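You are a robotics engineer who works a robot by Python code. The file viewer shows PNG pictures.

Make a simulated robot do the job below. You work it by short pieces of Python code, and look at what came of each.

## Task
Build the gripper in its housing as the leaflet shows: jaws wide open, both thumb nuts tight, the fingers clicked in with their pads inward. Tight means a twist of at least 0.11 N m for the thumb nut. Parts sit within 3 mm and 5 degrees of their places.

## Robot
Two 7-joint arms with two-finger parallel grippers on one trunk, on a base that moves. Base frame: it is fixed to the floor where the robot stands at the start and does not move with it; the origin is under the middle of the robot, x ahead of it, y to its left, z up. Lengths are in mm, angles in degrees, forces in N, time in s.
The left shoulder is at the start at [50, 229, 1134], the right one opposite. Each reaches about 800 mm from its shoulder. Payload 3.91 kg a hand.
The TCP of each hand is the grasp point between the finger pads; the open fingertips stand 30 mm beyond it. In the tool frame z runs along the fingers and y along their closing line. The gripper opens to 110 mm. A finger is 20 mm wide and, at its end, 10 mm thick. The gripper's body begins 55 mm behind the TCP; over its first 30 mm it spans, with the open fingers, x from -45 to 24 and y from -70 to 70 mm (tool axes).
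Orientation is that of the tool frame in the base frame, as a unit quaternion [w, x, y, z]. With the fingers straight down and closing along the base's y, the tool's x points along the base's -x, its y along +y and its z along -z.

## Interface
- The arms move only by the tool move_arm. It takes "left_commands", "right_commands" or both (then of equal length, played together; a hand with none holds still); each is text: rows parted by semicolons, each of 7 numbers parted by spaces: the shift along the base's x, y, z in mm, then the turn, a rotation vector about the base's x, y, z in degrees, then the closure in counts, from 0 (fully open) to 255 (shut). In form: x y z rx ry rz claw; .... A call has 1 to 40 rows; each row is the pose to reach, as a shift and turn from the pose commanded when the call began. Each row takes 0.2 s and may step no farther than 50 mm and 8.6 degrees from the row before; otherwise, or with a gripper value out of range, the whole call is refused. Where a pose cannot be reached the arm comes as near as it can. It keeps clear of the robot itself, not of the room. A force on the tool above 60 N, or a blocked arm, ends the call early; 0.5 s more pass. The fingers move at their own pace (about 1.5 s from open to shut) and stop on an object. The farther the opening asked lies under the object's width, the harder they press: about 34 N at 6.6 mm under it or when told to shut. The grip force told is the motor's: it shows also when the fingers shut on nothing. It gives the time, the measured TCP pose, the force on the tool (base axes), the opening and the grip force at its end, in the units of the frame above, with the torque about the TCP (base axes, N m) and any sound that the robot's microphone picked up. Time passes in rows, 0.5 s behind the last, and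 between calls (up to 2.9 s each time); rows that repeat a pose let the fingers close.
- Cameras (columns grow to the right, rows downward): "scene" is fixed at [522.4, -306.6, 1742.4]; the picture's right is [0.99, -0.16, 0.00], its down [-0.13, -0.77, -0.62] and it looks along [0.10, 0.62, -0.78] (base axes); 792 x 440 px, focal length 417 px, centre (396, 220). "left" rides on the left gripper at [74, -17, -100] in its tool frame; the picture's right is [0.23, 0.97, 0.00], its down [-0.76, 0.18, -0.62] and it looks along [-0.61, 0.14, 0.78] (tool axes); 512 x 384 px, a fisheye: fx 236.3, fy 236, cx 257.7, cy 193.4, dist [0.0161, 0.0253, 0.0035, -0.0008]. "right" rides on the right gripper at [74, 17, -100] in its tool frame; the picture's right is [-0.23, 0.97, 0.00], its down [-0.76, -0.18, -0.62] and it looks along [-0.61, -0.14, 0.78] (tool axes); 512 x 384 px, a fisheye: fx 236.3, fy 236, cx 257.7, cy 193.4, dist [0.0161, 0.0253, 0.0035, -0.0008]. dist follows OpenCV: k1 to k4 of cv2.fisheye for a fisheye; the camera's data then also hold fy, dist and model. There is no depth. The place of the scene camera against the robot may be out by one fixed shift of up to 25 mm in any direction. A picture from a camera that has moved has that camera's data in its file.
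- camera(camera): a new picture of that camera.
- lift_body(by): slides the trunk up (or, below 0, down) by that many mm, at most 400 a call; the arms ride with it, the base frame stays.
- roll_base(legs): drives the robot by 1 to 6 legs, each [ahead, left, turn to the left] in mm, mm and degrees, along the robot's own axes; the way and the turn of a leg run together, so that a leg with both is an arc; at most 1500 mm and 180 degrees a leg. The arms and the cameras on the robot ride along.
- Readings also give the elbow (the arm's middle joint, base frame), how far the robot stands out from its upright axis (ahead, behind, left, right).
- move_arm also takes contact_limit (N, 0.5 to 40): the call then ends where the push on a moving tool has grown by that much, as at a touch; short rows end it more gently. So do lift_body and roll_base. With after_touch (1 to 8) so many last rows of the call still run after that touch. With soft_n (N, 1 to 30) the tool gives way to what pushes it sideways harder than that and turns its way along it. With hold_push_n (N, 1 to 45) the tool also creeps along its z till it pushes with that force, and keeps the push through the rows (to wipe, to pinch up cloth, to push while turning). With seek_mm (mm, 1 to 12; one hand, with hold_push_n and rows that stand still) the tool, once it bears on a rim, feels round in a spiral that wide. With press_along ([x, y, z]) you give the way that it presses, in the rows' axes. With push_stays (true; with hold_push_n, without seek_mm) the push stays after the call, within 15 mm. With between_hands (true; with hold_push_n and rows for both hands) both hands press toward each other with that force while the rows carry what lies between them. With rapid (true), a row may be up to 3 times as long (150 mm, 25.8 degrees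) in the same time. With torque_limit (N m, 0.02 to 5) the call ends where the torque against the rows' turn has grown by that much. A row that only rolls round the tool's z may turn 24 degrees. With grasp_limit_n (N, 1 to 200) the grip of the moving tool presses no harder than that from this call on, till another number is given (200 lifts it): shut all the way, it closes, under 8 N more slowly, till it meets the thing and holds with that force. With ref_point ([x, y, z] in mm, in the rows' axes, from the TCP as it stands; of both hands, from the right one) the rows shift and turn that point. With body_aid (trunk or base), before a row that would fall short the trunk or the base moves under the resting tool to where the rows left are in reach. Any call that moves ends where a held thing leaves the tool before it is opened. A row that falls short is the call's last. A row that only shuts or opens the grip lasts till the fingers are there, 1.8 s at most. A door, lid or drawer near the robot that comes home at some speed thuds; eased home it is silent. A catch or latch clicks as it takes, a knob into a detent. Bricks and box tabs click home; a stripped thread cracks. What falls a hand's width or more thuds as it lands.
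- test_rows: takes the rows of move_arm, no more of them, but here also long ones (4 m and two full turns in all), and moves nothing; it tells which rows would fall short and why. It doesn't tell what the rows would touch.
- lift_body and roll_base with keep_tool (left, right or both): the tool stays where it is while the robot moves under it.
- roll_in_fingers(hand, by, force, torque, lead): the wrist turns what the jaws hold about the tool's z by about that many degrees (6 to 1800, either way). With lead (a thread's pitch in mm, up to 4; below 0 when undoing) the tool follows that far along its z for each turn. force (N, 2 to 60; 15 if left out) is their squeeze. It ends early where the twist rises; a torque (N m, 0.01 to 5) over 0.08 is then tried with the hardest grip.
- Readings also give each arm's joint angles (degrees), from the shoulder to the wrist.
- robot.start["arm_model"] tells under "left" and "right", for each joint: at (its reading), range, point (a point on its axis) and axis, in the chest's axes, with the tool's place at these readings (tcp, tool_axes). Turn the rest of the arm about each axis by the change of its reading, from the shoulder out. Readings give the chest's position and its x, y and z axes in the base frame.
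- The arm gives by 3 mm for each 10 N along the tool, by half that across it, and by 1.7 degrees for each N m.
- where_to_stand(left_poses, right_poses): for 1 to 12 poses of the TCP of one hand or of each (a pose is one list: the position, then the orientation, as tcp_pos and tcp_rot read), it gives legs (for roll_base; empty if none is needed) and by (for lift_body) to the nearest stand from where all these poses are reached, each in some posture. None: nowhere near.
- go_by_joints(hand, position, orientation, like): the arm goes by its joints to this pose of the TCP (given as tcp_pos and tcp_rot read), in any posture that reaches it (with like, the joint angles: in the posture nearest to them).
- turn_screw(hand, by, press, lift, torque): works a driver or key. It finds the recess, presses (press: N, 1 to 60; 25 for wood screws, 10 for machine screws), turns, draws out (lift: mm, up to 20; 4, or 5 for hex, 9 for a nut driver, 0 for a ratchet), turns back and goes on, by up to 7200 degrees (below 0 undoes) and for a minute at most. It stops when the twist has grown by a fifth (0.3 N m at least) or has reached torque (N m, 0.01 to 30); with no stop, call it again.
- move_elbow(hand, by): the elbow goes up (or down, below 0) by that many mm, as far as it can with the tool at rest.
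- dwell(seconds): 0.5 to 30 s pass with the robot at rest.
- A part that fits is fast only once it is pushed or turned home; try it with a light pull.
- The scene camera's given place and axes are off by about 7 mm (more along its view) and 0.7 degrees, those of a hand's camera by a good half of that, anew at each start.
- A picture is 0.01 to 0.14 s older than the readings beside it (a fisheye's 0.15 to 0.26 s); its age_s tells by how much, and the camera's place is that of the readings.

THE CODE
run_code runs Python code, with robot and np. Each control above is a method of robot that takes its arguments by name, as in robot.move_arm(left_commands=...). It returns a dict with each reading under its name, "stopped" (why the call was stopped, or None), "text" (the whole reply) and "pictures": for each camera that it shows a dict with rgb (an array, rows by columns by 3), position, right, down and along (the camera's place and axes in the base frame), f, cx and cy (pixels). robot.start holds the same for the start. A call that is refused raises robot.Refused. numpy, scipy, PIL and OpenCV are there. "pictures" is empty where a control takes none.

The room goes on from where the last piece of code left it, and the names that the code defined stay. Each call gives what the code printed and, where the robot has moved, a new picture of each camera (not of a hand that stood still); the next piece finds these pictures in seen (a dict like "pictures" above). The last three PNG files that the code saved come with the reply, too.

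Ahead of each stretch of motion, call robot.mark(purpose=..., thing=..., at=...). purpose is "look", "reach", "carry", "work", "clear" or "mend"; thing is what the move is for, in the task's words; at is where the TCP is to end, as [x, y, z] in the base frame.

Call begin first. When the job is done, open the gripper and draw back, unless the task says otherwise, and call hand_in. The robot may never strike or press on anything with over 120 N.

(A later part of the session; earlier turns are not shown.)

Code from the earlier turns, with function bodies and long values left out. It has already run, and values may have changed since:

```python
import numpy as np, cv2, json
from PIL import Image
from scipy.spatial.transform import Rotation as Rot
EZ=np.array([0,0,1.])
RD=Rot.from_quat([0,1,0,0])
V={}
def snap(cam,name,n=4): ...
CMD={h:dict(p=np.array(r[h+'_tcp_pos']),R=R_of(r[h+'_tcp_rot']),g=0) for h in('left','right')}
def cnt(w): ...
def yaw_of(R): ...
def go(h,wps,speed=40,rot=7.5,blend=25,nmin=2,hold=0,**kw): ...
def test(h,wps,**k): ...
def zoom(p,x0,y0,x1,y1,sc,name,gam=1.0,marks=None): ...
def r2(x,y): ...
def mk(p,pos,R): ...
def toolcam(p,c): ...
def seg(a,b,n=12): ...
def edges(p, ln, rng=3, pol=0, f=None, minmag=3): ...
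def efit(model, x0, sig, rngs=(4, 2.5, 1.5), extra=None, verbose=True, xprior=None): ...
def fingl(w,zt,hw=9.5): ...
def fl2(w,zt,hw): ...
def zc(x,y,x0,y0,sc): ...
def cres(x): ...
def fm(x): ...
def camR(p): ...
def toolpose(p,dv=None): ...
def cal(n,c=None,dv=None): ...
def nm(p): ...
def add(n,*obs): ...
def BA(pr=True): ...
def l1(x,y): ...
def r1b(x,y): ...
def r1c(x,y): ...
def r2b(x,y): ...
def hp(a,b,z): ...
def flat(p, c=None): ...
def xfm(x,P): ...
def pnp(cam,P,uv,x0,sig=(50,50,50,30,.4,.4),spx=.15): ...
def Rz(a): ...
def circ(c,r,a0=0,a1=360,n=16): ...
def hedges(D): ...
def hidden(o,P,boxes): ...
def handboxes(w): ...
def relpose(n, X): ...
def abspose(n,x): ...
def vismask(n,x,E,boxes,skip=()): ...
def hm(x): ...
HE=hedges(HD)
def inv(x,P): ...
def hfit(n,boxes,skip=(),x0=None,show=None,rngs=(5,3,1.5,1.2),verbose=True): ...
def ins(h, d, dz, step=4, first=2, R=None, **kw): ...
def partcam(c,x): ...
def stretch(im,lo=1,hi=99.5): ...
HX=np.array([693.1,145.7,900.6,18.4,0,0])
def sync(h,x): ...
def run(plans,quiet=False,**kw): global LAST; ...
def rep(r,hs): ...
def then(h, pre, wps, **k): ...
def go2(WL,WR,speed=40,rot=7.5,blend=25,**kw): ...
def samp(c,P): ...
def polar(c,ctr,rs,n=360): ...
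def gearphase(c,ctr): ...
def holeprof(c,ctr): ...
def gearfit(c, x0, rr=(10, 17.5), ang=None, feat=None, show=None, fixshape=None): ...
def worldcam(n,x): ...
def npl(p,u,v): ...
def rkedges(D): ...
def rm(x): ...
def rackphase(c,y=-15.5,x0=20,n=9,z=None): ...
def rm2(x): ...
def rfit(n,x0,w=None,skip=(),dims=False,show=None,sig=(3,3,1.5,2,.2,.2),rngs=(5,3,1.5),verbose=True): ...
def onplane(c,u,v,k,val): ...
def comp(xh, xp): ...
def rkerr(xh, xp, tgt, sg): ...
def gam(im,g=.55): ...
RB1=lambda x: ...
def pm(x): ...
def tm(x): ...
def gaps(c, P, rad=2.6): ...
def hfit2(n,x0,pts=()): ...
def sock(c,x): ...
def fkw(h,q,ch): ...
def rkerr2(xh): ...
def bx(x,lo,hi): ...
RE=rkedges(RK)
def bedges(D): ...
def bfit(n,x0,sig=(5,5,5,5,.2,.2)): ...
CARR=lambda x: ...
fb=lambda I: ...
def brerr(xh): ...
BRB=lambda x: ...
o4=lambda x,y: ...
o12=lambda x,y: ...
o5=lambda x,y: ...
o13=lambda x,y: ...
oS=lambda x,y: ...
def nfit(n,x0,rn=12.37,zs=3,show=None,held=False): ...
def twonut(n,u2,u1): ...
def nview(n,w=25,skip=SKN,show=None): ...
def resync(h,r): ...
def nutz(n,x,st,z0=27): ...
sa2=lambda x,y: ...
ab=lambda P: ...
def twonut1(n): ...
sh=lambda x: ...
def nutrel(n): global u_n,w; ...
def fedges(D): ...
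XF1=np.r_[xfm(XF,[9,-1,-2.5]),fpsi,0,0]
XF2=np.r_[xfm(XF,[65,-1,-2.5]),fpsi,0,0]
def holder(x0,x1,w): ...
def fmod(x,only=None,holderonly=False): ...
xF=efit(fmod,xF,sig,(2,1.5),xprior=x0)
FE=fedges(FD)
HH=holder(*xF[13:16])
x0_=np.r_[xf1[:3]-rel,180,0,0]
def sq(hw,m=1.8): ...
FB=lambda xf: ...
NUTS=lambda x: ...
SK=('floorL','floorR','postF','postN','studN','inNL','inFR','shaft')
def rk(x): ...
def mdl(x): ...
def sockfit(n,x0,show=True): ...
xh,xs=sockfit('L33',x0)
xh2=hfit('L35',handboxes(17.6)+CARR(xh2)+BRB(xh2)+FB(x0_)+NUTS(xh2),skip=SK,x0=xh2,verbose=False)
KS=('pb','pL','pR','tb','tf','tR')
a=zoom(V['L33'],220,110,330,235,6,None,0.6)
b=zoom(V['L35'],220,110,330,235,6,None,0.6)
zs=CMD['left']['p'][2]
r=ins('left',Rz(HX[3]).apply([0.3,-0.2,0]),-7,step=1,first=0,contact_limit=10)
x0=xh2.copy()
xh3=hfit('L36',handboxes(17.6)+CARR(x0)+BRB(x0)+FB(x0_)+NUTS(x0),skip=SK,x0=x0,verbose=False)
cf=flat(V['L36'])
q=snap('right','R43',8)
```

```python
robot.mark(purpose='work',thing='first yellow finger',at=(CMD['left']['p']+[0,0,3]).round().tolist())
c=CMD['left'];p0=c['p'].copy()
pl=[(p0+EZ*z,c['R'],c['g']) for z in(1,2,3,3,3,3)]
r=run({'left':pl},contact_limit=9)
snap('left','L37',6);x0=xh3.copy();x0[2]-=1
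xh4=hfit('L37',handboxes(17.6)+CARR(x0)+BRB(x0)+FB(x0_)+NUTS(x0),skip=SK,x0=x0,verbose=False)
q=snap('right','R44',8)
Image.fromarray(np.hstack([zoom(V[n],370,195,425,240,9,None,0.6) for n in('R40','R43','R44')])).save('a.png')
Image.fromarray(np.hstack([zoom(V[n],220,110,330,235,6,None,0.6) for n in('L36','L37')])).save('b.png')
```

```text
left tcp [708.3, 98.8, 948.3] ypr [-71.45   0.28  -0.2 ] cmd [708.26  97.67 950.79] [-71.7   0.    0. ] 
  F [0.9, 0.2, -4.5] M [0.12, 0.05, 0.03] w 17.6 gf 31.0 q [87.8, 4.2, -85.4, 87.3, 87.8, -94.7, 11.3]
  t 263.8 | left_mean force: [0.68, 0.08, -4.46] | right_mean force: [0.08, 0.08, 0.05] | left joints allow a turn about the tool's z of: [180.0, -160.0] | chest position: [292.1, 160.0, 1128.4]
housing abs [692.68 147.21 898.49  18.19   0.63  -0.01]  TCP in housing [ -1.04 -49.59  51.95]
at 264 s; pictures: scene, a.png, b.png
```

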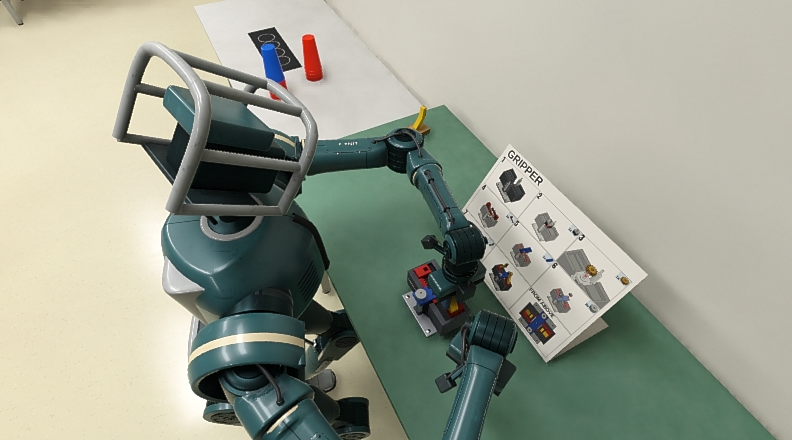

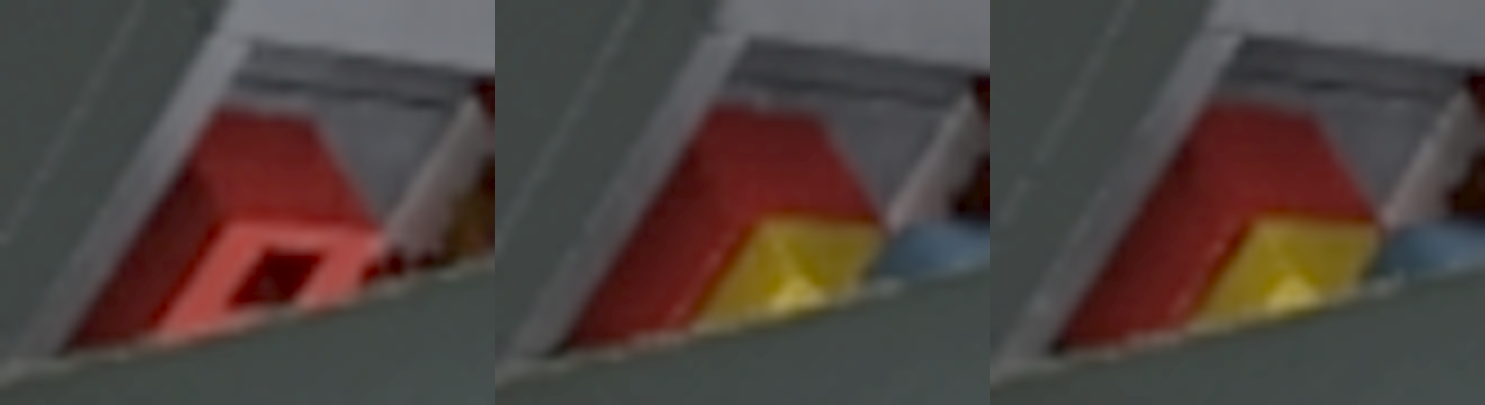

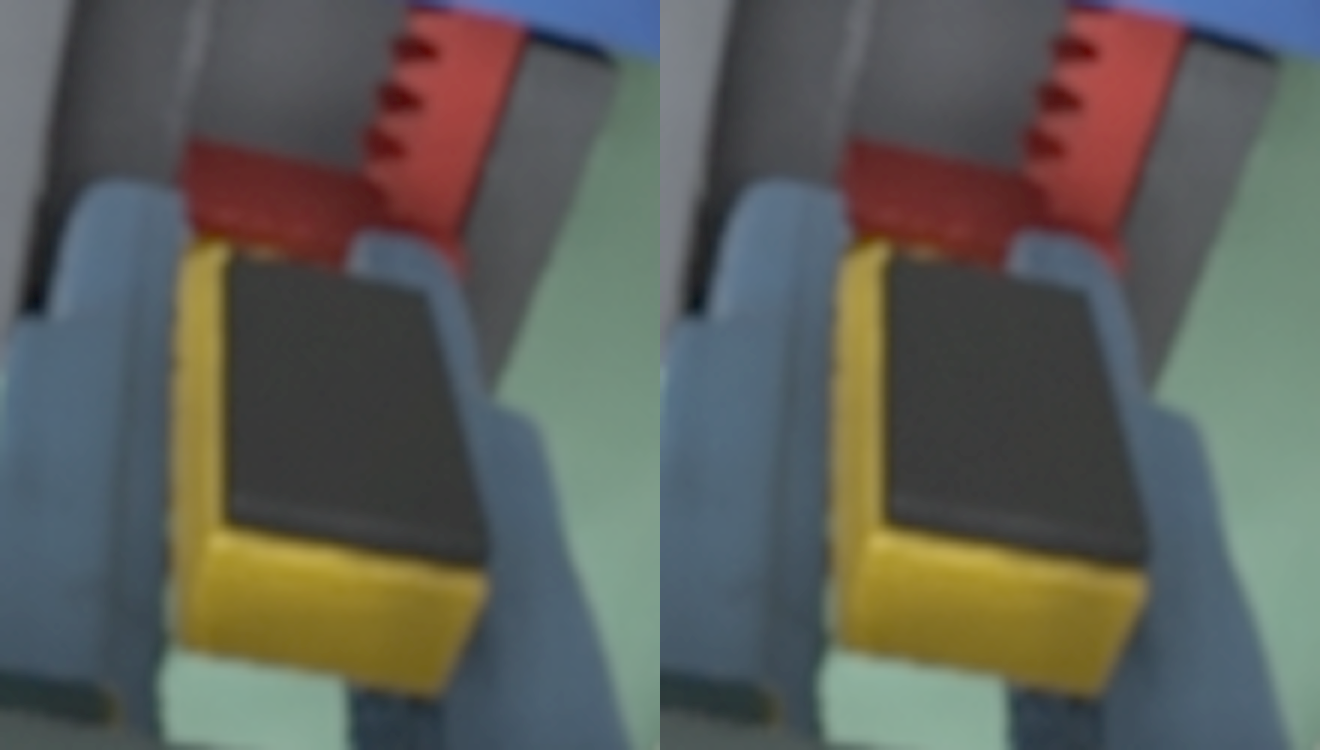

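```python
c=CMD['left'];p1=c['p']+[0,0,-3.0]
pU=p1+Rz(HX[3]).apply([0,14,80])
robot.mark(purpose='clear',thing='first yellow finger',at=pU.round().tolist())
pre=[(p1,c['R'],c['g']),(p1,c['R'],cnt(36))]
r=run({'left':then('left',pre,[(p1+[0,0,25],None,None),(pU,None,None)],speed=25)})
snap('left','L38',6)
q=snap('right','R45',8)
Image.fromarray(np.hstack([zoom(V[n],370,195,425,240,9,None,0.6) for n in('R40','R44','R45')])).save('a.png')
zoom(V['L38'],190,20,350,180,7,'b.png',0.7);
```

```text
left tcp [703.0, 112.6, 1026.9] ypr [-71.61  -0.11  -0.35] cmd [ 703.84  110.95 1027.79] [-71.7   0.    0. ] 
  F [-0.2, 0.1, 0.8] M [0.02, 0.0, -0.02] w 35.5 gf 0.1 q [94.0, 5.8, -78.4, 88.4, 94.1, -101.9, 11.9]
  t 266.0 | left joints allow a turn about the tool's z of: [180.0, -160.0] | chest position: [291.8, 160.0, 1128.5]
at 266 s; pictures: scene, left, a.png, b.png
```

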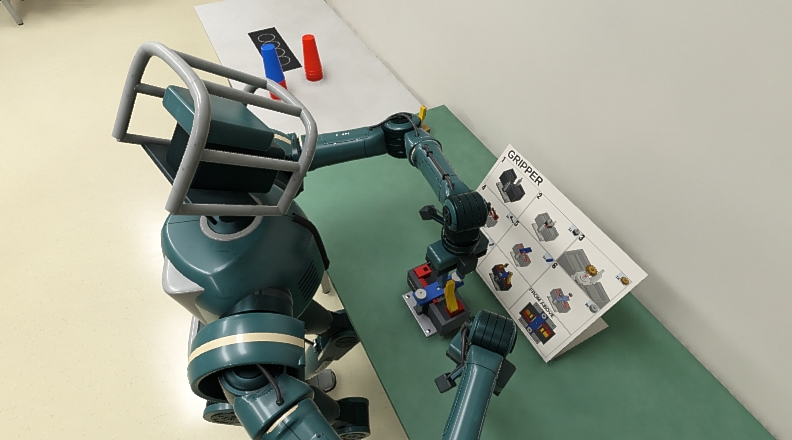

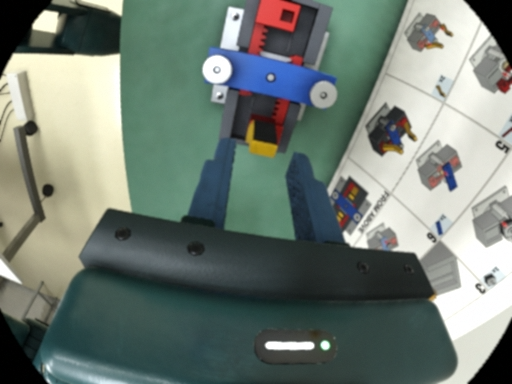

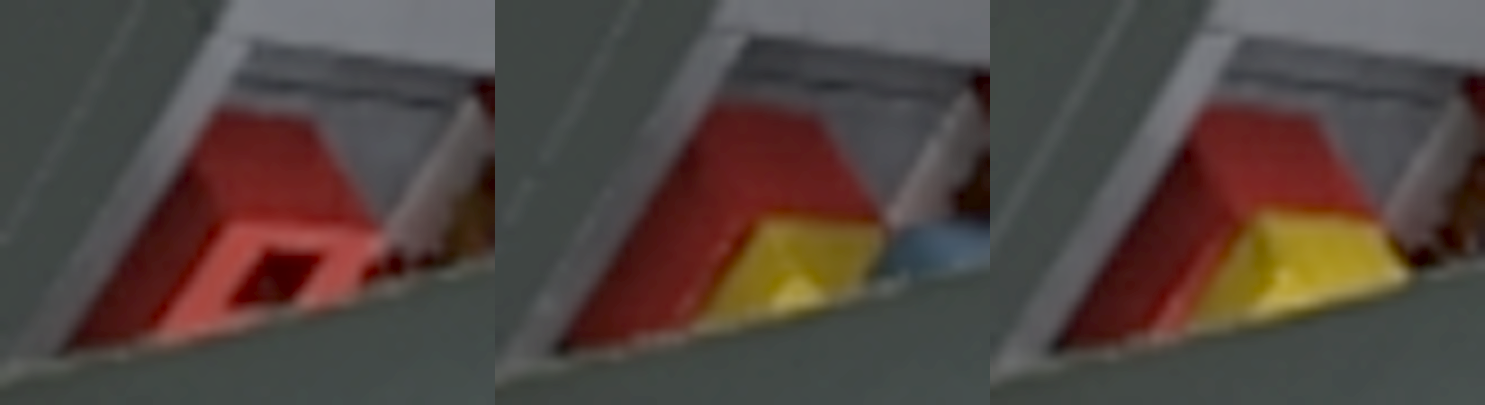

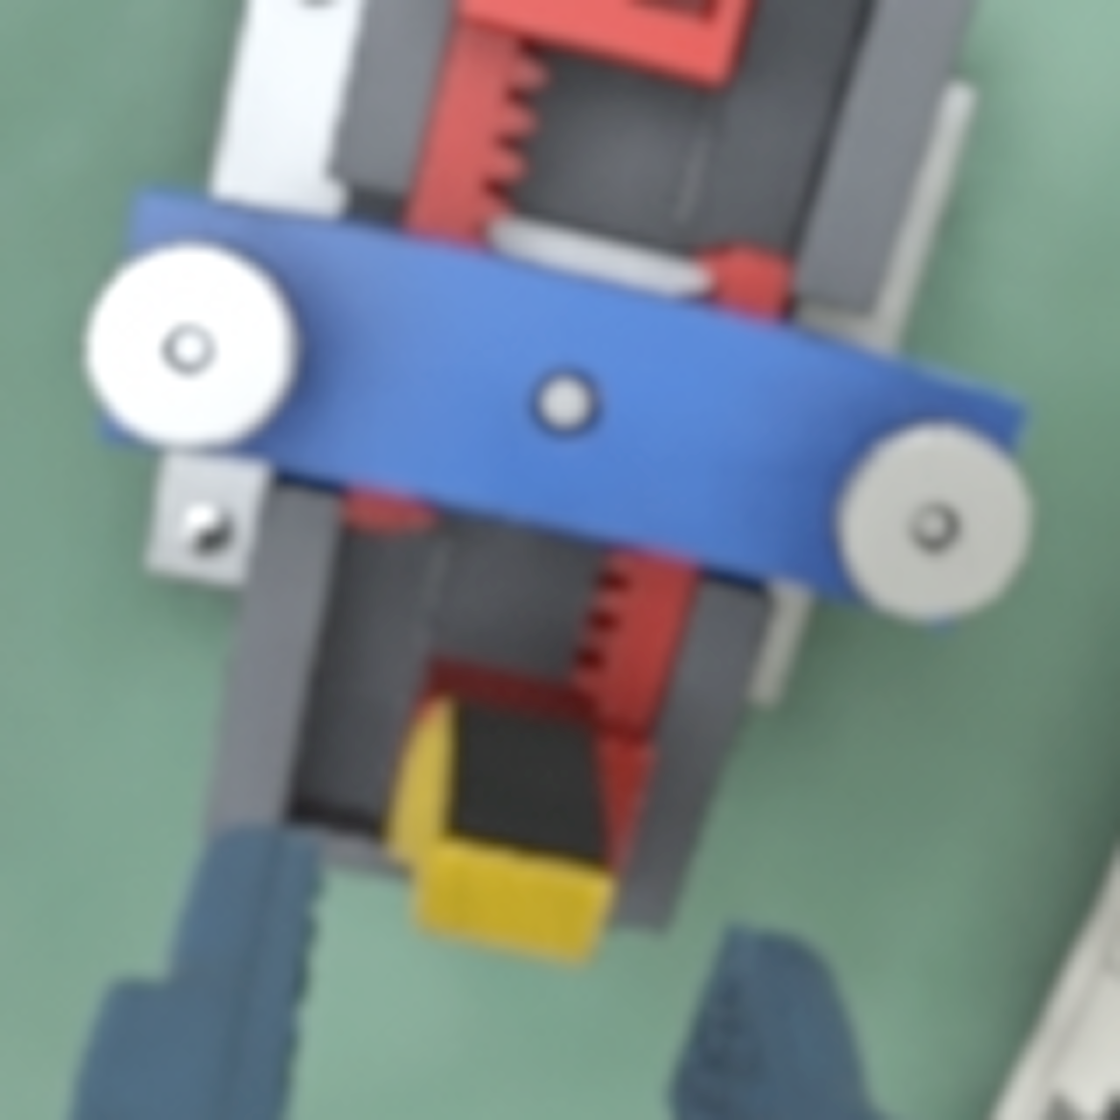

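```python
n='L38';cf=flat(V[n]);x0=relpose(n,HX+np.array([0,1.8,-2.5,0,.5,0]))
fb=[bx(x0,[-10,-68,10],[10,-25,89])]
xh5=hfit(n,handboxes(36)+CARR(x0)+BRB(x0)+fb+NUTS(x0),skip=SK,x0=x0)
hc=partcam(cf,xh5)
xl=efit(lambda x:[(hc,xfm(rk(x),RE[k])) for k in('cb','cf','ci','co','s1','s2','s3','s4')],[-.5,58,9.8,-90],[2,2,.3,.7])
# right camera
n='R45';x0=relpose(n,HX);cr=flat(V[n])
xr=hfit(n,handboxes(39.5)+CARR(x0)+BRB(x0)+NUTS(x0),skip=SK,x0=x0)
rc=partcam(cr,xr)
mdl=lambda x:[(hc,xfm(x,FE[k])) for k in('pL','pR','tb','tf','tR','tL','blR')]+[(rc,xfm(x,FE[k])) for k in('b0L','b0')]
mdl=lambda x:[(hc,xfm(x,FE[k])) for k in('pL','pR','tb','tf','tR','tL','blL')]+[(rc,xfm(x,FE[k])) for k in('b0L','b0')]
xf1=efit(mdl,[0,-58.5,10,90,0,0],[2,2,2,1,1,1])
zoom(hc,230,105,300,165,16,'a.png',0.7,[e[1] for e in mdl(xf1)])
cb=lambda x:[xfm(x,[[-12,-25,0],[-12,8.5,0],[12,8.5,0],[12,-25,0],[-12,-25,0]]),xfm(x,[[12,8.5,0],[12,8.5,-20],[-12,8.5,-20],[-12,8.5,0]])]
zoom(rc,370,185,490,245,11,'b.png',0.6,[e[1] for e in mdl(xf1)]+cb(np.r_[xf1[:2],9.8,90,0,0])+cb(rk(xl))+[HE[k] for k in('endR','iendR','outNR','inNR','gapNR')]);
```

```text
x [ -35.78    1.51 -129.62   89.74    0.16    0.15] 
sd [0.12 0.08 0.32 0.07 0.11 0.13] 
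res [(0.45, 3), (0.16, 5), (-0.01, 14), (0.23, 12), (-0.69, 5), (-0.34, 10), (-0.25, 4), (-0.49, 3), (-0.15, 14), (-0.28, 4), (0.33, 13), (-0.07, 11), (0.29, 5), (-0.0, 12), (0.1, 6), (0.05, 6), (-0.02, 6)]
['endL', 'iendL', 'outFL', 'inFL', 'gapFL', 'outNL', 'gapNL', 'endR', 'outFR', 'gapFR', 'outNR', 'inNR', 'gapNR', 'plNL', 'plLN', 'plNR', 'plRN']
housing abs [693.03 146.72 898.44  18.23   0.52   0.03]  TCP in housing [ -1.71 -35.45 129.71]
x [ -0.38  58.47   9.87 -90.2 ] 
sd [0.09 0.1  0.29 0.46] 
res [(0.11, 4), (-0.19, 12), (0.1, 12), (-0.01, 9), (0.11, 4), (0.01, 4), (-0.15, 4), (-0.15, 4)]
x [132.71 178.07 -60.18 -21.14   0.22   0.08] 
sd [0.58 0.53 0.73 0.15 0.16 0.11] 
res [(0.09, 4), (-0.19, 7), (0.05, 4), (0.0, 6), (0.19, 5), (0.01, 12), (0.06, 6), (0.04, 12), (0.07, 6)]
['outNL', 'endR', 'iendR', 'outNR', 'inNR', 'plNL', 'plLN', 'plNR', 'plRN']
housing abs [692.69 144.94 902.54  18.54   0.05   0.13]  TCP in housing [ -59.81 -213.86   60.25]
x [ -1.3  -58.52  10.95  88.84  -0.95  -0.07] 
sd [0.41 0.59 0.45 0.57 0.51 0.3 ] 
res [(0.04, 8), (0.09, 8), (0.08, 8), (-0.03, 8), (-0.39, 5), (0.6, 4), (1.05, 8), (-0.2, 6), (0.2, 8)]
at 266 s; pictures: a.png, b.png
```

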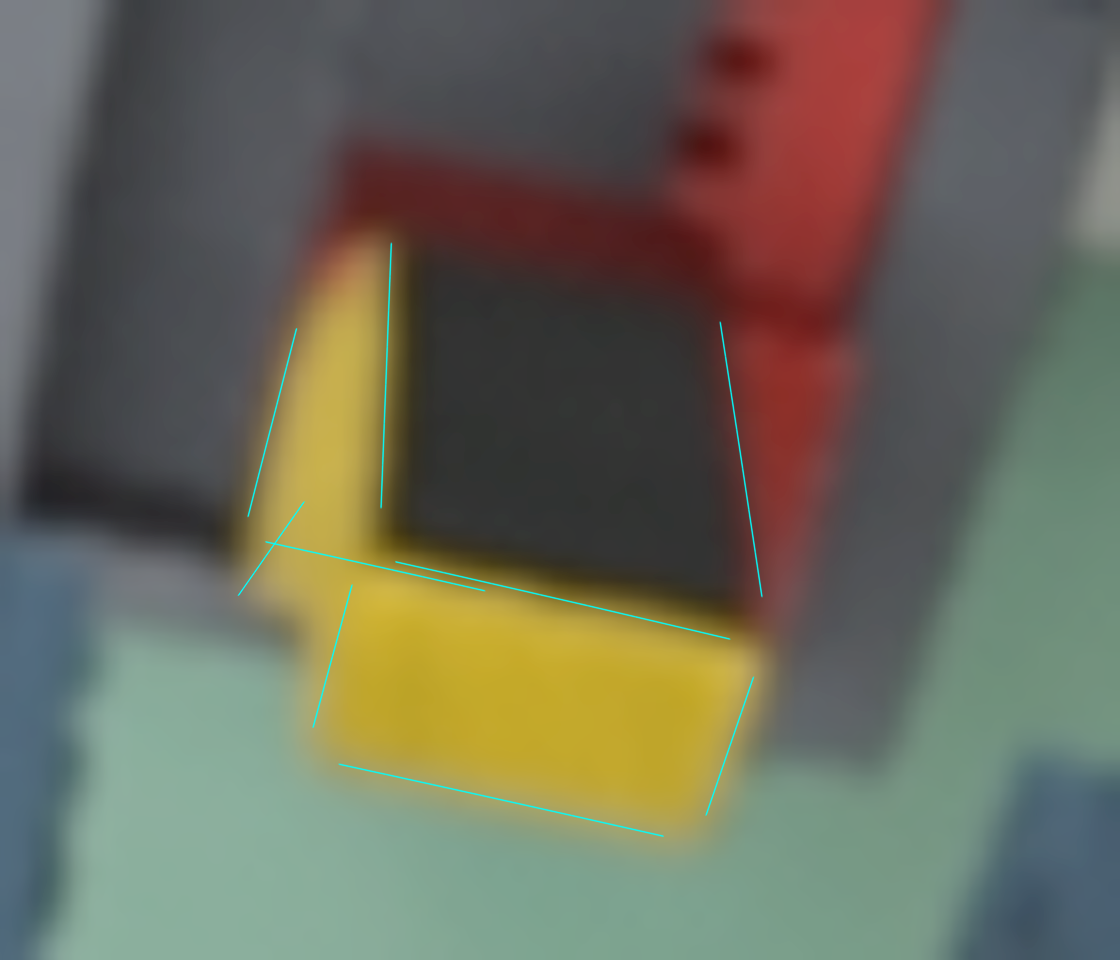

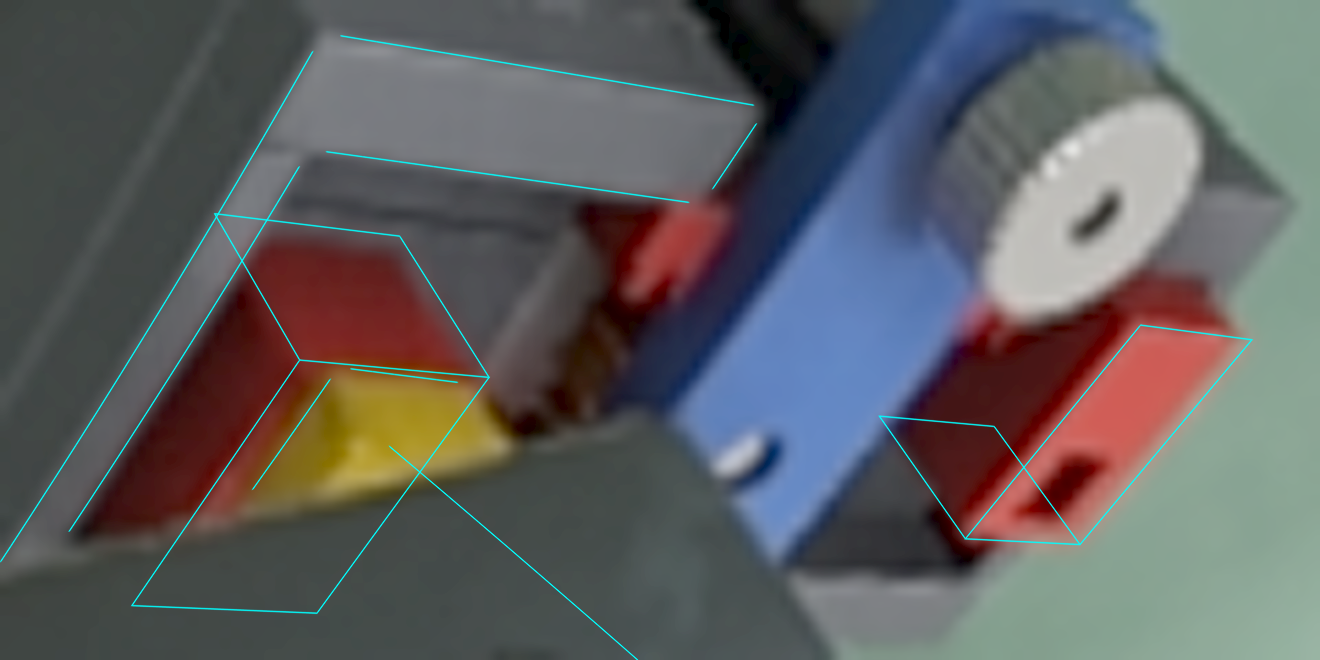

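```python
g2=np.array([731.43,780.89,880.55])+Rz(27.8).apply([55.9,0,0]);print(g2)
wps=[([690,380,1025],-30,None),([765,770,990],27.8,None),(g2+[0,0,78],27.8,None)]
test('left',wps+[(g2,None,None)])
robot.mark(purpose='reach',thing='second yellow finger',at=g2.round().tolist())
r=go('left',wps,hold=2)
p=snap('left','L39',6)
zoom(p,190,80,350,240,7,'a.png',0.7);
```

```text
[780.88 806.96 880.55]
every row is in reach
left tcp [780.0, 808.1, 957.3] ypr [27.88  0.08 -0.33] cmd [780.88 806.96 958.55] [27.8  0.   0. ] 
  F [-0.4, -0.4, 0.6] M [-0.03, -0.01, -0.02] w 35.5 gf 0.1 q [90.6, 53.0, -81.4, 19.4, 81.8, -93.4, -6.3]
  t 270.4 | left_mean force: [0.2, 0.62, -0.49] | right_mean force: [-0.1, 0.57, -0.58] | left joints allow a turn about the tool's z of: [160.0, -170.0] | chest position: [291.6, 160.1, 1128.6]
at 270 s; pictures: scene, left, a.png
```

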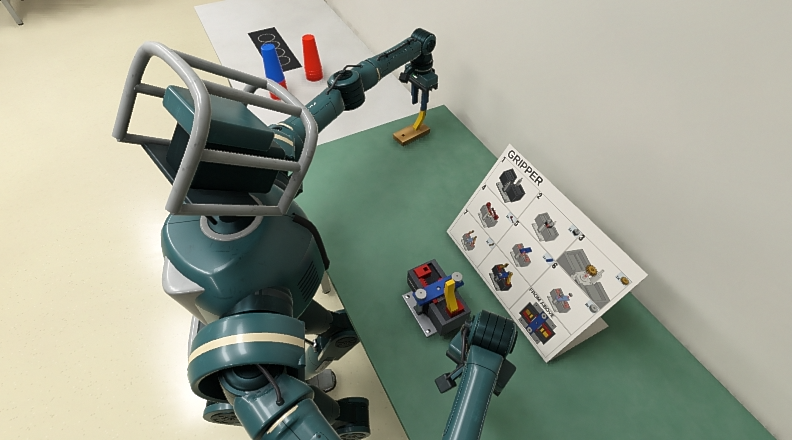

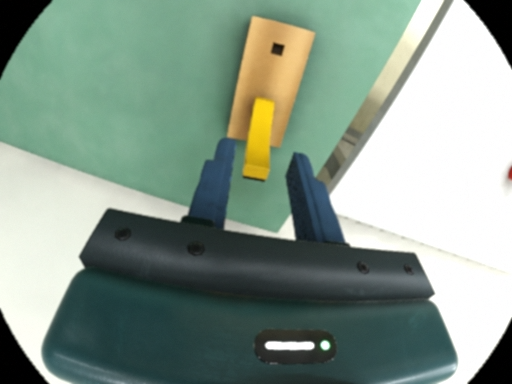

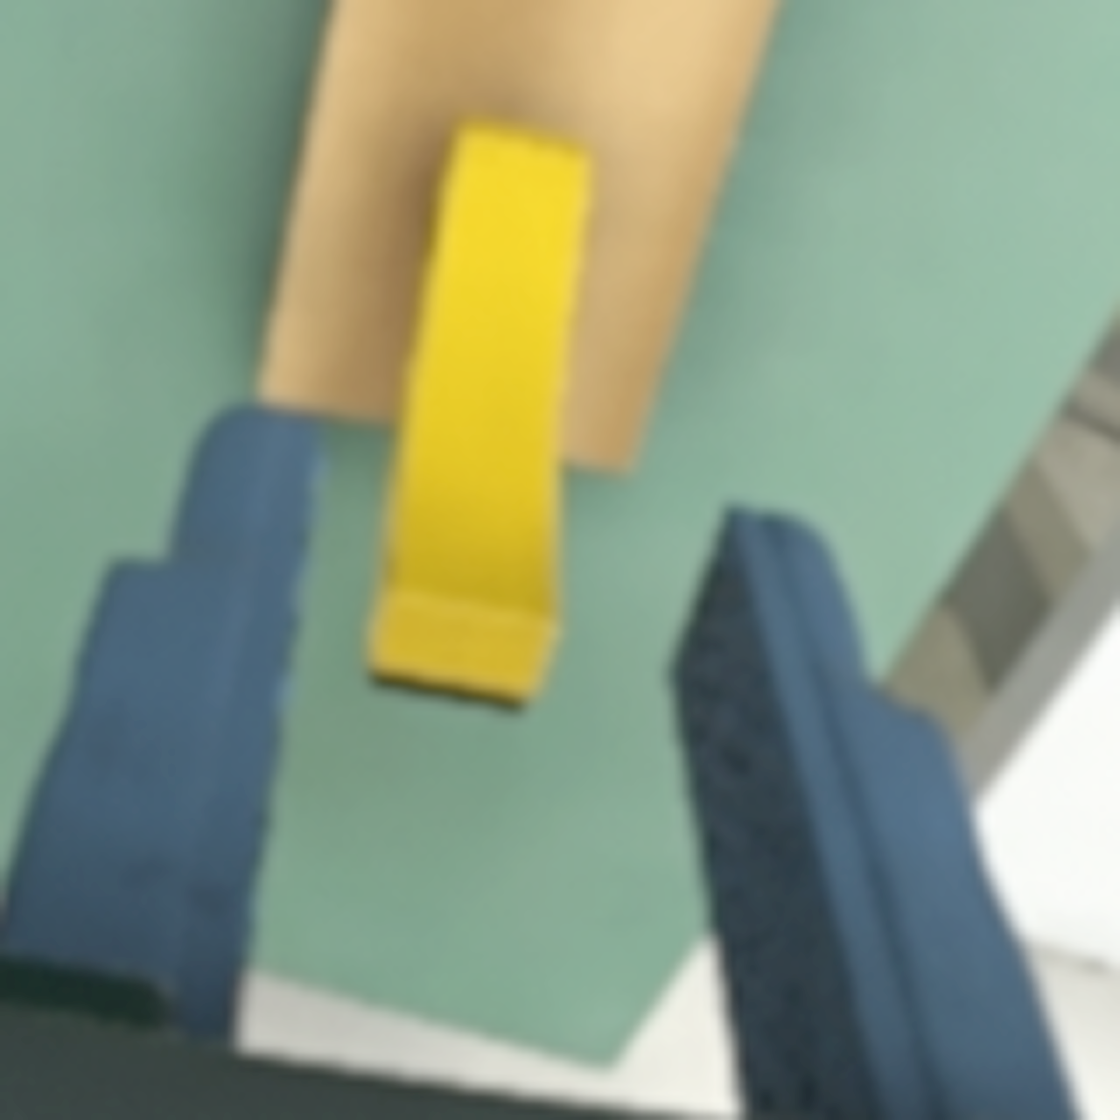

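```python
print(type(HH));
for k in (HH if isinstance(HH,dict) else range(len(HH))): print(k,HH[k][0],HH[k][-1])
print(xF)
n='L39';cf=flat(V[n]);x0=relpose(n,XF2);print(x0)
KB=('b0','blL','blR','buL','buR','tb','tf','tL','tR')
x2=efit(lambda x:[(cf,xfm(x,FE[k])) for k in KB],x0,[3,3,1,1,1,.5])
zoom(cf,225,85,300,195,10,'a.png',0.8,[xfm(x2,FE[k]) for k in KB]);
```

```text
<class 'dict'>
a [-20.73 -27.97   0.  ] [ 92.99 -27.97   0.  ]
b [ 95.99 -24.97   0.  ] [95.99 24.97  0.  ]
c [-20.73  27.97   0.  ] [92.99 27.97  0.  ]
d [-23.73 -24.97   0.  ] [-23.73  24.97   0.  ]
[  8.77   8.3    8.66  15.86  28.43  42.46  20.49  30.61  77.33  32.21   8.31  44.75  77.37 -23.73  95.99  27.97  27.7   55.87  -1.25   2.5    0.11
   0.18   1.09   1.56  -0.18   1.13   0.65  -0.28  -2.53  -0.    -0.89   1.17  -1.2   -1.22  -0.1   -2.48]
[  -8.96   -1.4  -117.2     0.16   -0.05    0.2 ]
x [  -6.23    0.37 -115.95    0.34   -2.32    0.79] 
sd [0.29 0.17 0.67 0.63 0.3  0.27] 
res [(-0.22, 8), (0.15, 12), (-0.1, 12), (0.25, 12), (-0.29, 12), (-0.15, 8), (0.21, 8), (0.41, 5), (-0.38, 5)]
at 270 s; pictures: a.png
```

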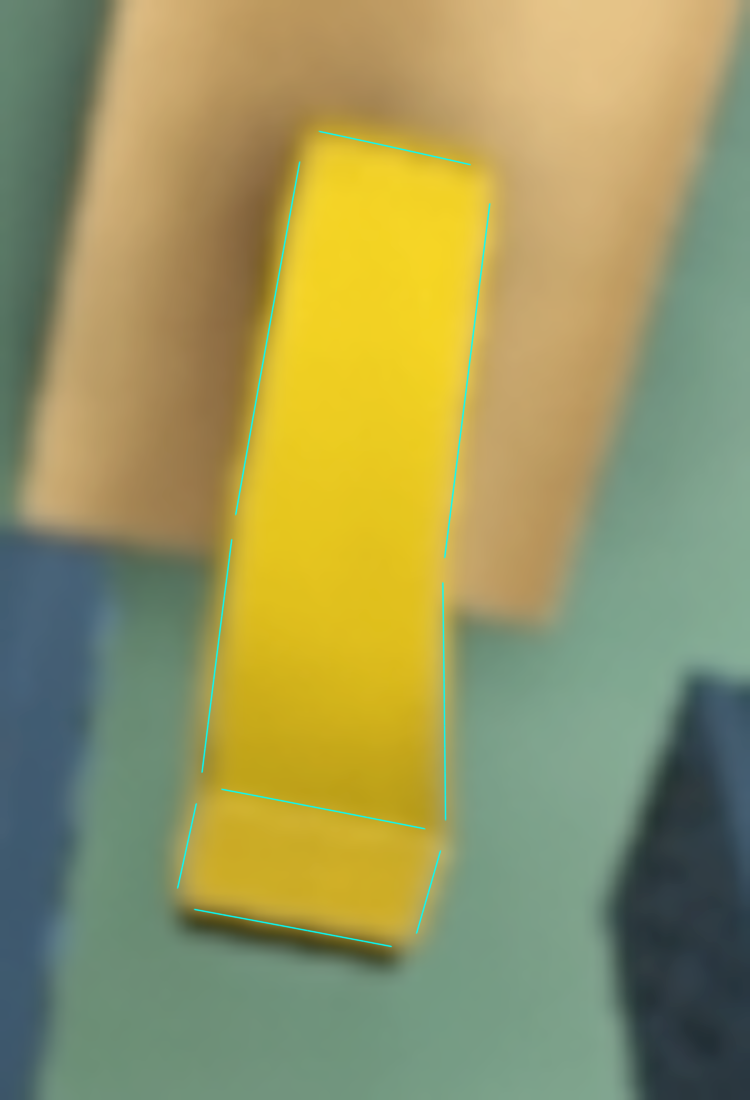

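```python
def hold_edges(x0,x1,hw):
    return dict(a=seg([x0+3,-hw,0],[x1-3,-hw,0],20),b=seg([x1,-hw+3,0],[x1,hw-3,0],14),c=seg([x0+3,hw,0],[x1-3,hw,0],20),d=seg([x0,-hw+3,0],[x0,hw-3,0],14))
VN=['L31','L39'];C_={n:flat(V[n]) for n in VN};X0={n:relpose(n,XF1) for n in VN}
def fbox(x): return [bx(x,[47,-9.5,0],[66,9.5,12]),bx(x,[50,-9.5,12],[77,9.5,28]),bx(x,[60,-9.5,28],[86,9.5,44]),bx(x,[70,-9.5,44],[90,9.5,79])]
M_={'L31':vismask('L31',X0['L31'],hold_edges(-23.7,96,28),handboxes(17.6)+fbox(X0['L31'])+FB(x0_)),'L39':vismask('L39',X0['L39'],hold_edges(-23.7,96,28),handboxes(36)+fbox(X0['L39']))}
def mdl(x):
    E=hold_edges(x[12],x[12]+120,28);o=[]
    for i,n in enumerate(VN):
        xx=x[6*i:6*i+6]
        o+=[(C_[n],xfm(xx,E[k][m])) for k,m in M_[n].items()]+[(C_[n],xfm(xx,l)) for l in sq(x[13])]
    return o
xx=efit(mdl,np.r_[X0['L31'],X0['L39'],-23.7,5],[3,3,3,.6,.25,.25]*2+[1,.5],(5,3,1.5))
print(X0)
print('hole2 in hand',xfm(xx[6:12],[56,0,0]),' finger rel. holder',comp(xx[6:12],x2))
c31=partcam(C_['L31'],xx[:6]);c39=partcam(C_['L39'],xx[6:12])
m2=lambda x:[(c39,xfm(x,FE[k])) for k in KB]+[(c31,xfm(x,FE[k])) for k in('tb','tf','tL','tR','b0','blL','blR')]
x2h=efit(m2,[56,0,0,0,0,0],[2,1,2,1,1,1])
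zoom(c31,245,10,340,100,10,'a.png',0.8,[xfm(x2h,FE[k]) for k in('tb','tf','tL','tR','b0','blL','blR')]);
```

```text
x [   8.92    0.07  -83.62 -180.01   -0.12   -0.24  -63.25    0.42 -117.96   -0.03   -0.03    0.19  -23.96    4.89] 
sd [0.16 0.09 0.38 0.12 0.24 0.25 0.13 0.09 0.49 0.11 0.23 0.25 0.16 0.07] 
res [(0.01, 10), (0.0, 14), (-0.06, 20), (-0.01, 5), (-0.01, 5), (0.1, 5), (0.1, 5), (-0.05, 20), (0.15, 4), (0.0, 20), (-0.0, 14), (0.0, 5), (-0.09, 5), (0.1, 5), (0.0, 5)]
{'L31': array([   9.34,    2.68,  -84.39, -179.97,   -0.11,   -0.23]), 'L39': array([ -64.96,   -1.56, -117.25,    0.16,   -0.05,    0.2 ])}
hole2 in hand [  -7.25    0.39 -117.92]  finger rel. holder [57.01 -0.01  1.98  0.38 -2.28  0.6 ]
x [54.06  0.15  0.13  0.32  1.65  0.67] 
sd [0.15 0.12 0.17 0.46 0.12 0.22] 
res [(None, 0), (0.05, 12), (-0.23, 12), (0.76, 12), (-0.17, 12), (0.31, 8), (-0.14, 8), (1.19, 5), (-0.21, 5), (-0.12, 8), (-0.0, 8), (0.09, 5), (-0.42, 5), (0.2, 8), (-0.29, 9), (0.36, 11)]
at 270 s; pictures: a.png
```

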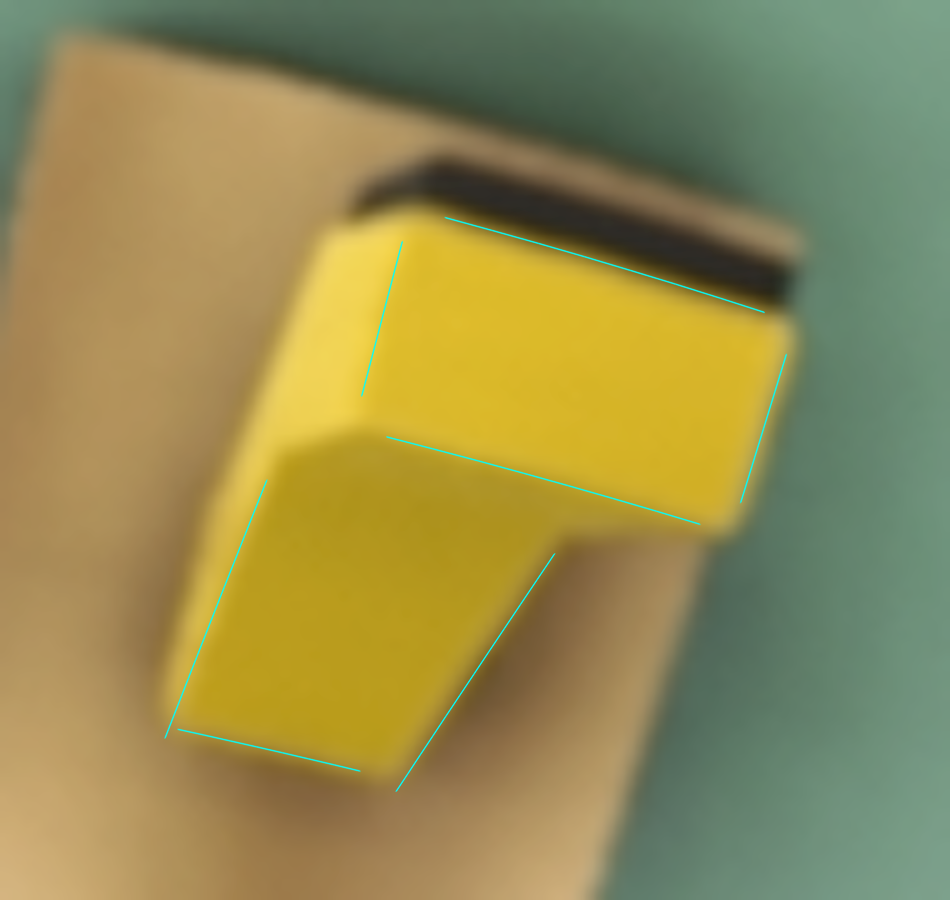

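```python
T,Rt=toolpose(V['L39'],None);U=Rt*RD.inv()
dg=U.apply(xfm(xx[6:12],[56+9.0,-0.1,38.5]));print(dg)
g2=CMD['left']['p']+dg;Rg=Rz(27.75)*Rot.from_euler('y',1.2,degrees=True)*RD
robot.mark(purpose='reach',thing='second yellow finger',at=g2.round().tolist())
r=go('left',[(g2,Rg,None)],speed=20,hold=1)
p=snap('left','L40',6);cf=flat(p)
X40=relpose('L40',abspose('L39',xx[6:12]))
E=hold_edges(-23.96,96.04,28);M=vismask('L40',X40,E,handboxes(36)+fbox(X40))
m40=lambda x:[(cf,xfm(x,E[k][m])) for k,m in M.items()]+[(cf,xfm(x,l)) for l in sq(4.89)]
x40=efit(m40,X40,[3,3,3,.6,.25,.25]);print(X40);print('hole2 in hand',xfm(x40,[56,0,0]))
zoom(cf,190,0,350,250,5,'a.png',0.8,[e[1] for e in m40(x40)]);
```

```text
[  1.53   0.66 -79.42]
left tcp [778.7, 807.9, 892.2] ypr [27.88  0.75 -0.17] cmd [782.4  807.63 879.13] [27.75  1.2  -0.  ] 
  F [-0.1, 0.2, -0.1] M [-0.02, 0.05, 0.0] w 35.5 gf 0.1 q [82.1, 50.5, -78.2, 14.6, 83.4, -87.4, -8.5]
  t 271.9 | left hand out of reach, approached as far as the arm can: row 5 (row 5: the arm is stretched; short by 7.0 mm and 0.0 degrees) | left joints allow a turn about the tool's z of: [160.0, -180.0] | chest position: [291.6, 160.0, 1128.6]
x [-62.16   0.49 -53.21  -0.02  -0.71   0.2 ] 
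sd [0.07 0.08 0.31 0.13 0.21 0.24] 
res [(-0.01, 14), (0.19, 3), (0.01, 14), (0.01, 14), (-0.2, 5), (0.1, 5), (0.3, 5), (-0.2, 5)]
[-60.69   0.35 -53.29  -0.11  -0.77   0.21]
hole2 in hand [ -6.16   0.48 -52.51]
at 272 s; pictures: scene, left, a.png
```

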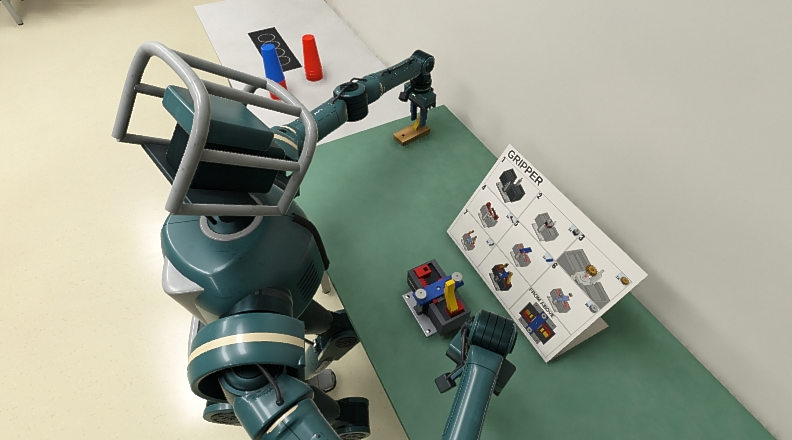

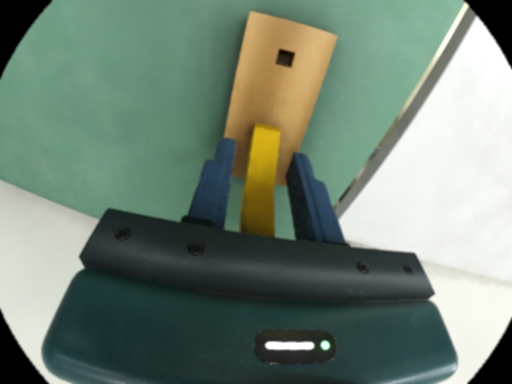

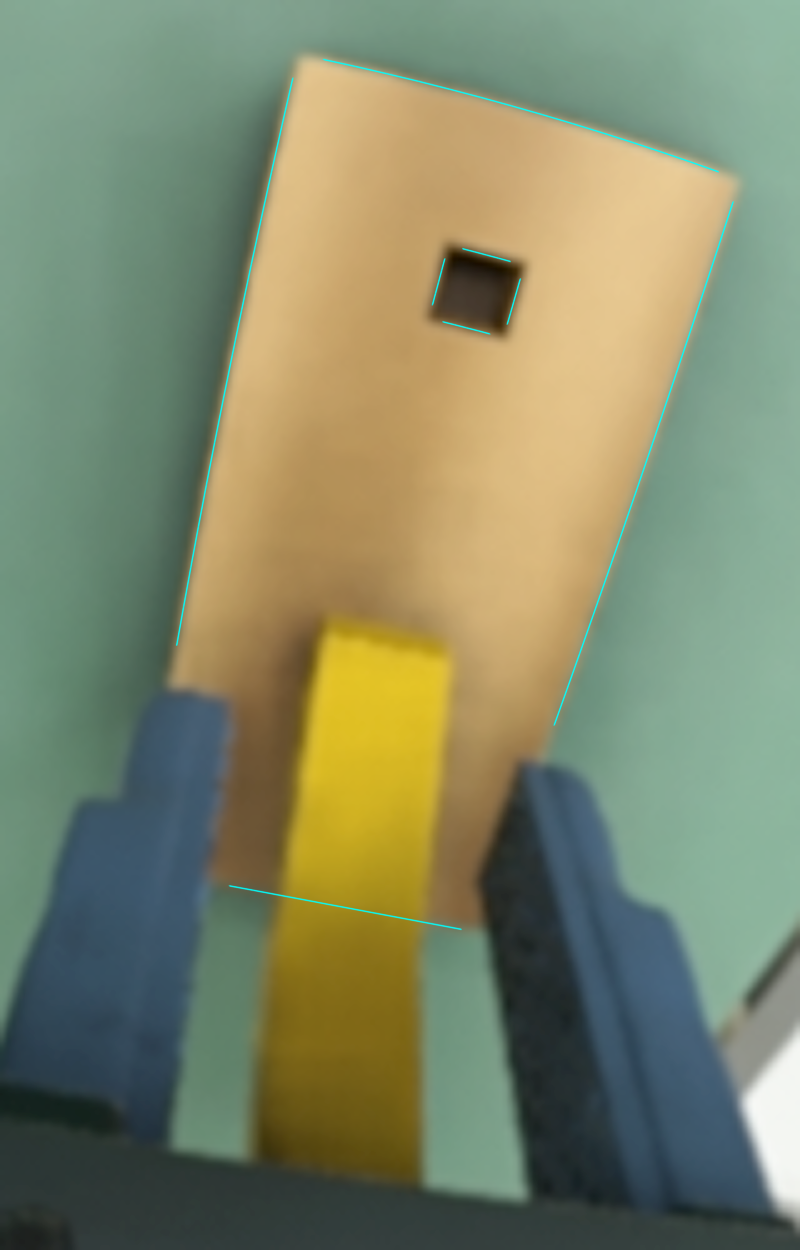

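```python
print(robot.test_rows(left_commands='0 0 0 0 0 0 172')['text'])
robot.mark(purpose='reach',thing='second yellow finger',at=[779,808,878])
r=robot.lift_body(by=-14)
print(r['text'])
resync('left',r);CMD['left']['g']=cnt(36);CMD['right']['p']=CMD['right']['p']+[0,0,-14]
p=snap('left','L41',6);cf=flat(p)
X41=x40+np.array([0,0,14,0,0,0]);M=vismask('L41',X41,E,handboxes(36)+fbox(X41))
x41=efit(m40,X41,[3,3,3,.6,.25,.25]);print('hole2 in hand',xfm(x41,[56,0,0]))
```

```text
every row is in reach
t: 272.7
left_tcp_pos: [779.5, 806.8, 879.4]
left_tcp_rot: [-0.006, -0.239, 0.971, -0.004]
left_wrist_force: [-0.4, -0.1, 0.8]
left_moment: [0.0, 0.0, 0.0]
left_gripper_width: 35.5
left_grasp_force: 0.1
left_joint angles: [81.6, 49.7, -74.5, 13.4, 80.1, -87.6, -9.2]
left_elbow: [556.8, 613.2, 1087.9]
right_tcp_pos: [702.9, -75.3, 945.2]
right_tcp_rot: [0.002, -0.338, 0.941, 0.002]
right_wrist_force: [0.1, 0.2, -0.3]
right_moment: [0.03, -0.01, 0.01]
right_gripper_width: 39.5
right_grasp_force: 0.1
right_joint angles: [80.3, 56.5, -74.3, 115.0, -91.6, 98.9, -161.9]
right_elbow: [527.7, -315.3, 1092.2]
trunk travel left (down, up): [-334.0, 169.0]
robot x, y, heading: [288.3, 161.7, 0.3]
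stands out: [539.0, 295.0, 708.0, 543.0]
chest position: [291.2, 160.8, 1115.5]
chest axes: [[1.0, 0.003, 0.0001], [-0.003, 1.0, 0.0], [-0.0001, 0.0, 1.0]]
x [-62.57   0.14 -39.72   0.    -0.68   0.18] 
sd [0.06 0.07 0.27 0.14 0.19 0.24] 
res [(-0.01, 13), (-0.0, 3), (-0.02, 13), (0.01, 14), (-0.29, 5), (0.21, 5), (0.38, 5), (-0.32, 5)]
hole2 in hand [ -6.57   0.14 -39.06]
at 273 s; pictures: scene, right, left
```

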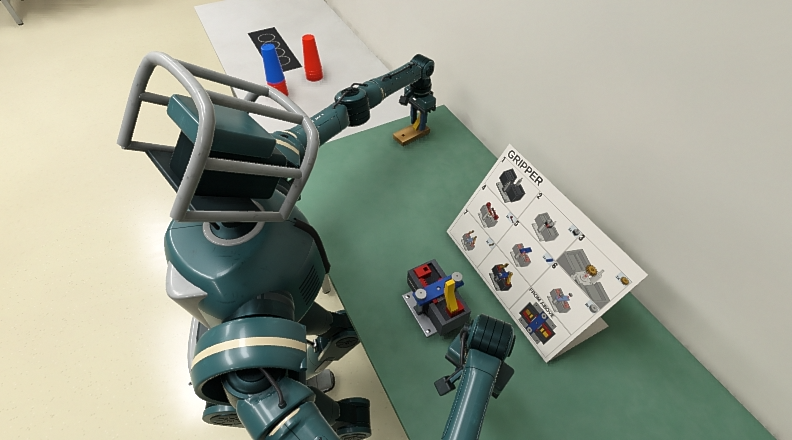

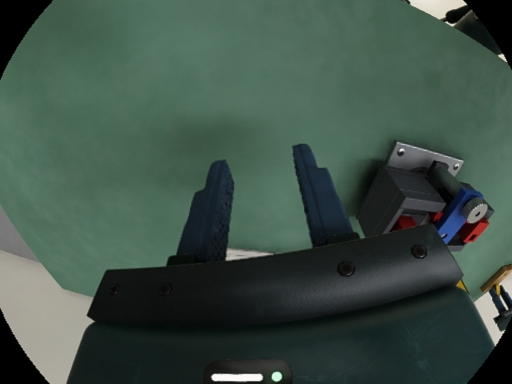

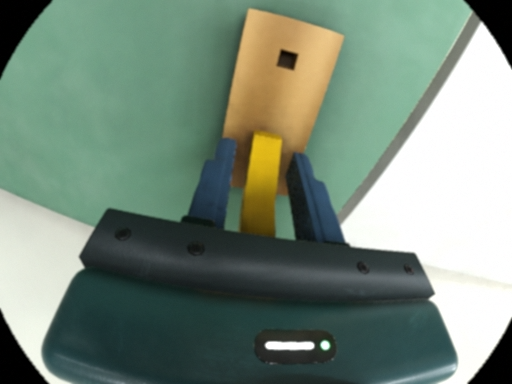

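```python
c=CMD['left'];print(yaw_of(c['R']))
r=run({'left':[(c['p'],c['R'],cnt(9))]})
snap('left','L42',4)
assert 16<r['left_gripper_width']<19
pH2=xfm(HX,[-0.4,58.5-6.6,10+39+14+15])
robot.mark(purpose='carry',thing='second yellow finger',at=pH2.round().tolist())
r=go('left',[(c['p']+[0,0,45],None,None)],speed=12)
p=snap('left','L43',6)
Image.fromarray(np.hstack([zoom(V[n],225,90,315,240,7,None,0.7) for n in('L42','L43')])).save('a.png')
```

```text
[27.65  0.78 -0.28]
left tcp [779.0, 807.2, 879.3] ypr [27.65  0.78 -0.28] cmd [779.5 806.8 879.4] [27.65  0.78 -0.28] 
  F [-0.3, -0.4, -0.6] M [0.0, 0.03, -0.02] w 17.1 gf 29.1 q [81.5, 49.9, -74.5, 13.6, 80.1, -87.6, -9.2]
  t 273.5 | left_mean force: [-0.03, -0.05, 0.09] | right_mean force: [-0.31, 0.17, -0.4] | left joints allow a turn about the tool's z of: [160.0, -180.0] | chest position: [291.2, 160.8, 1115.6]
left tcp [776.6, 809.0, 923.5] ypr [27.88  0.67 -0.31] cmd [779.5 806.8 924.4] [27.65  0.78 -0.28] 
  F [0.3, 0.6, -0.4] M [0.01, 0.01, 0.02] w 17.0 gf 29.0 q [86.1, 53.2, -74.3, 20.0, 77.5, -92.8, -6.1]
  t 275.0 | left joints allow a turn about the tool's z of: [160.0, -180.0] | chest position: [291.3, 160.9, 1115.6]
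at 275 s; pictures: scene, left, a.png
```

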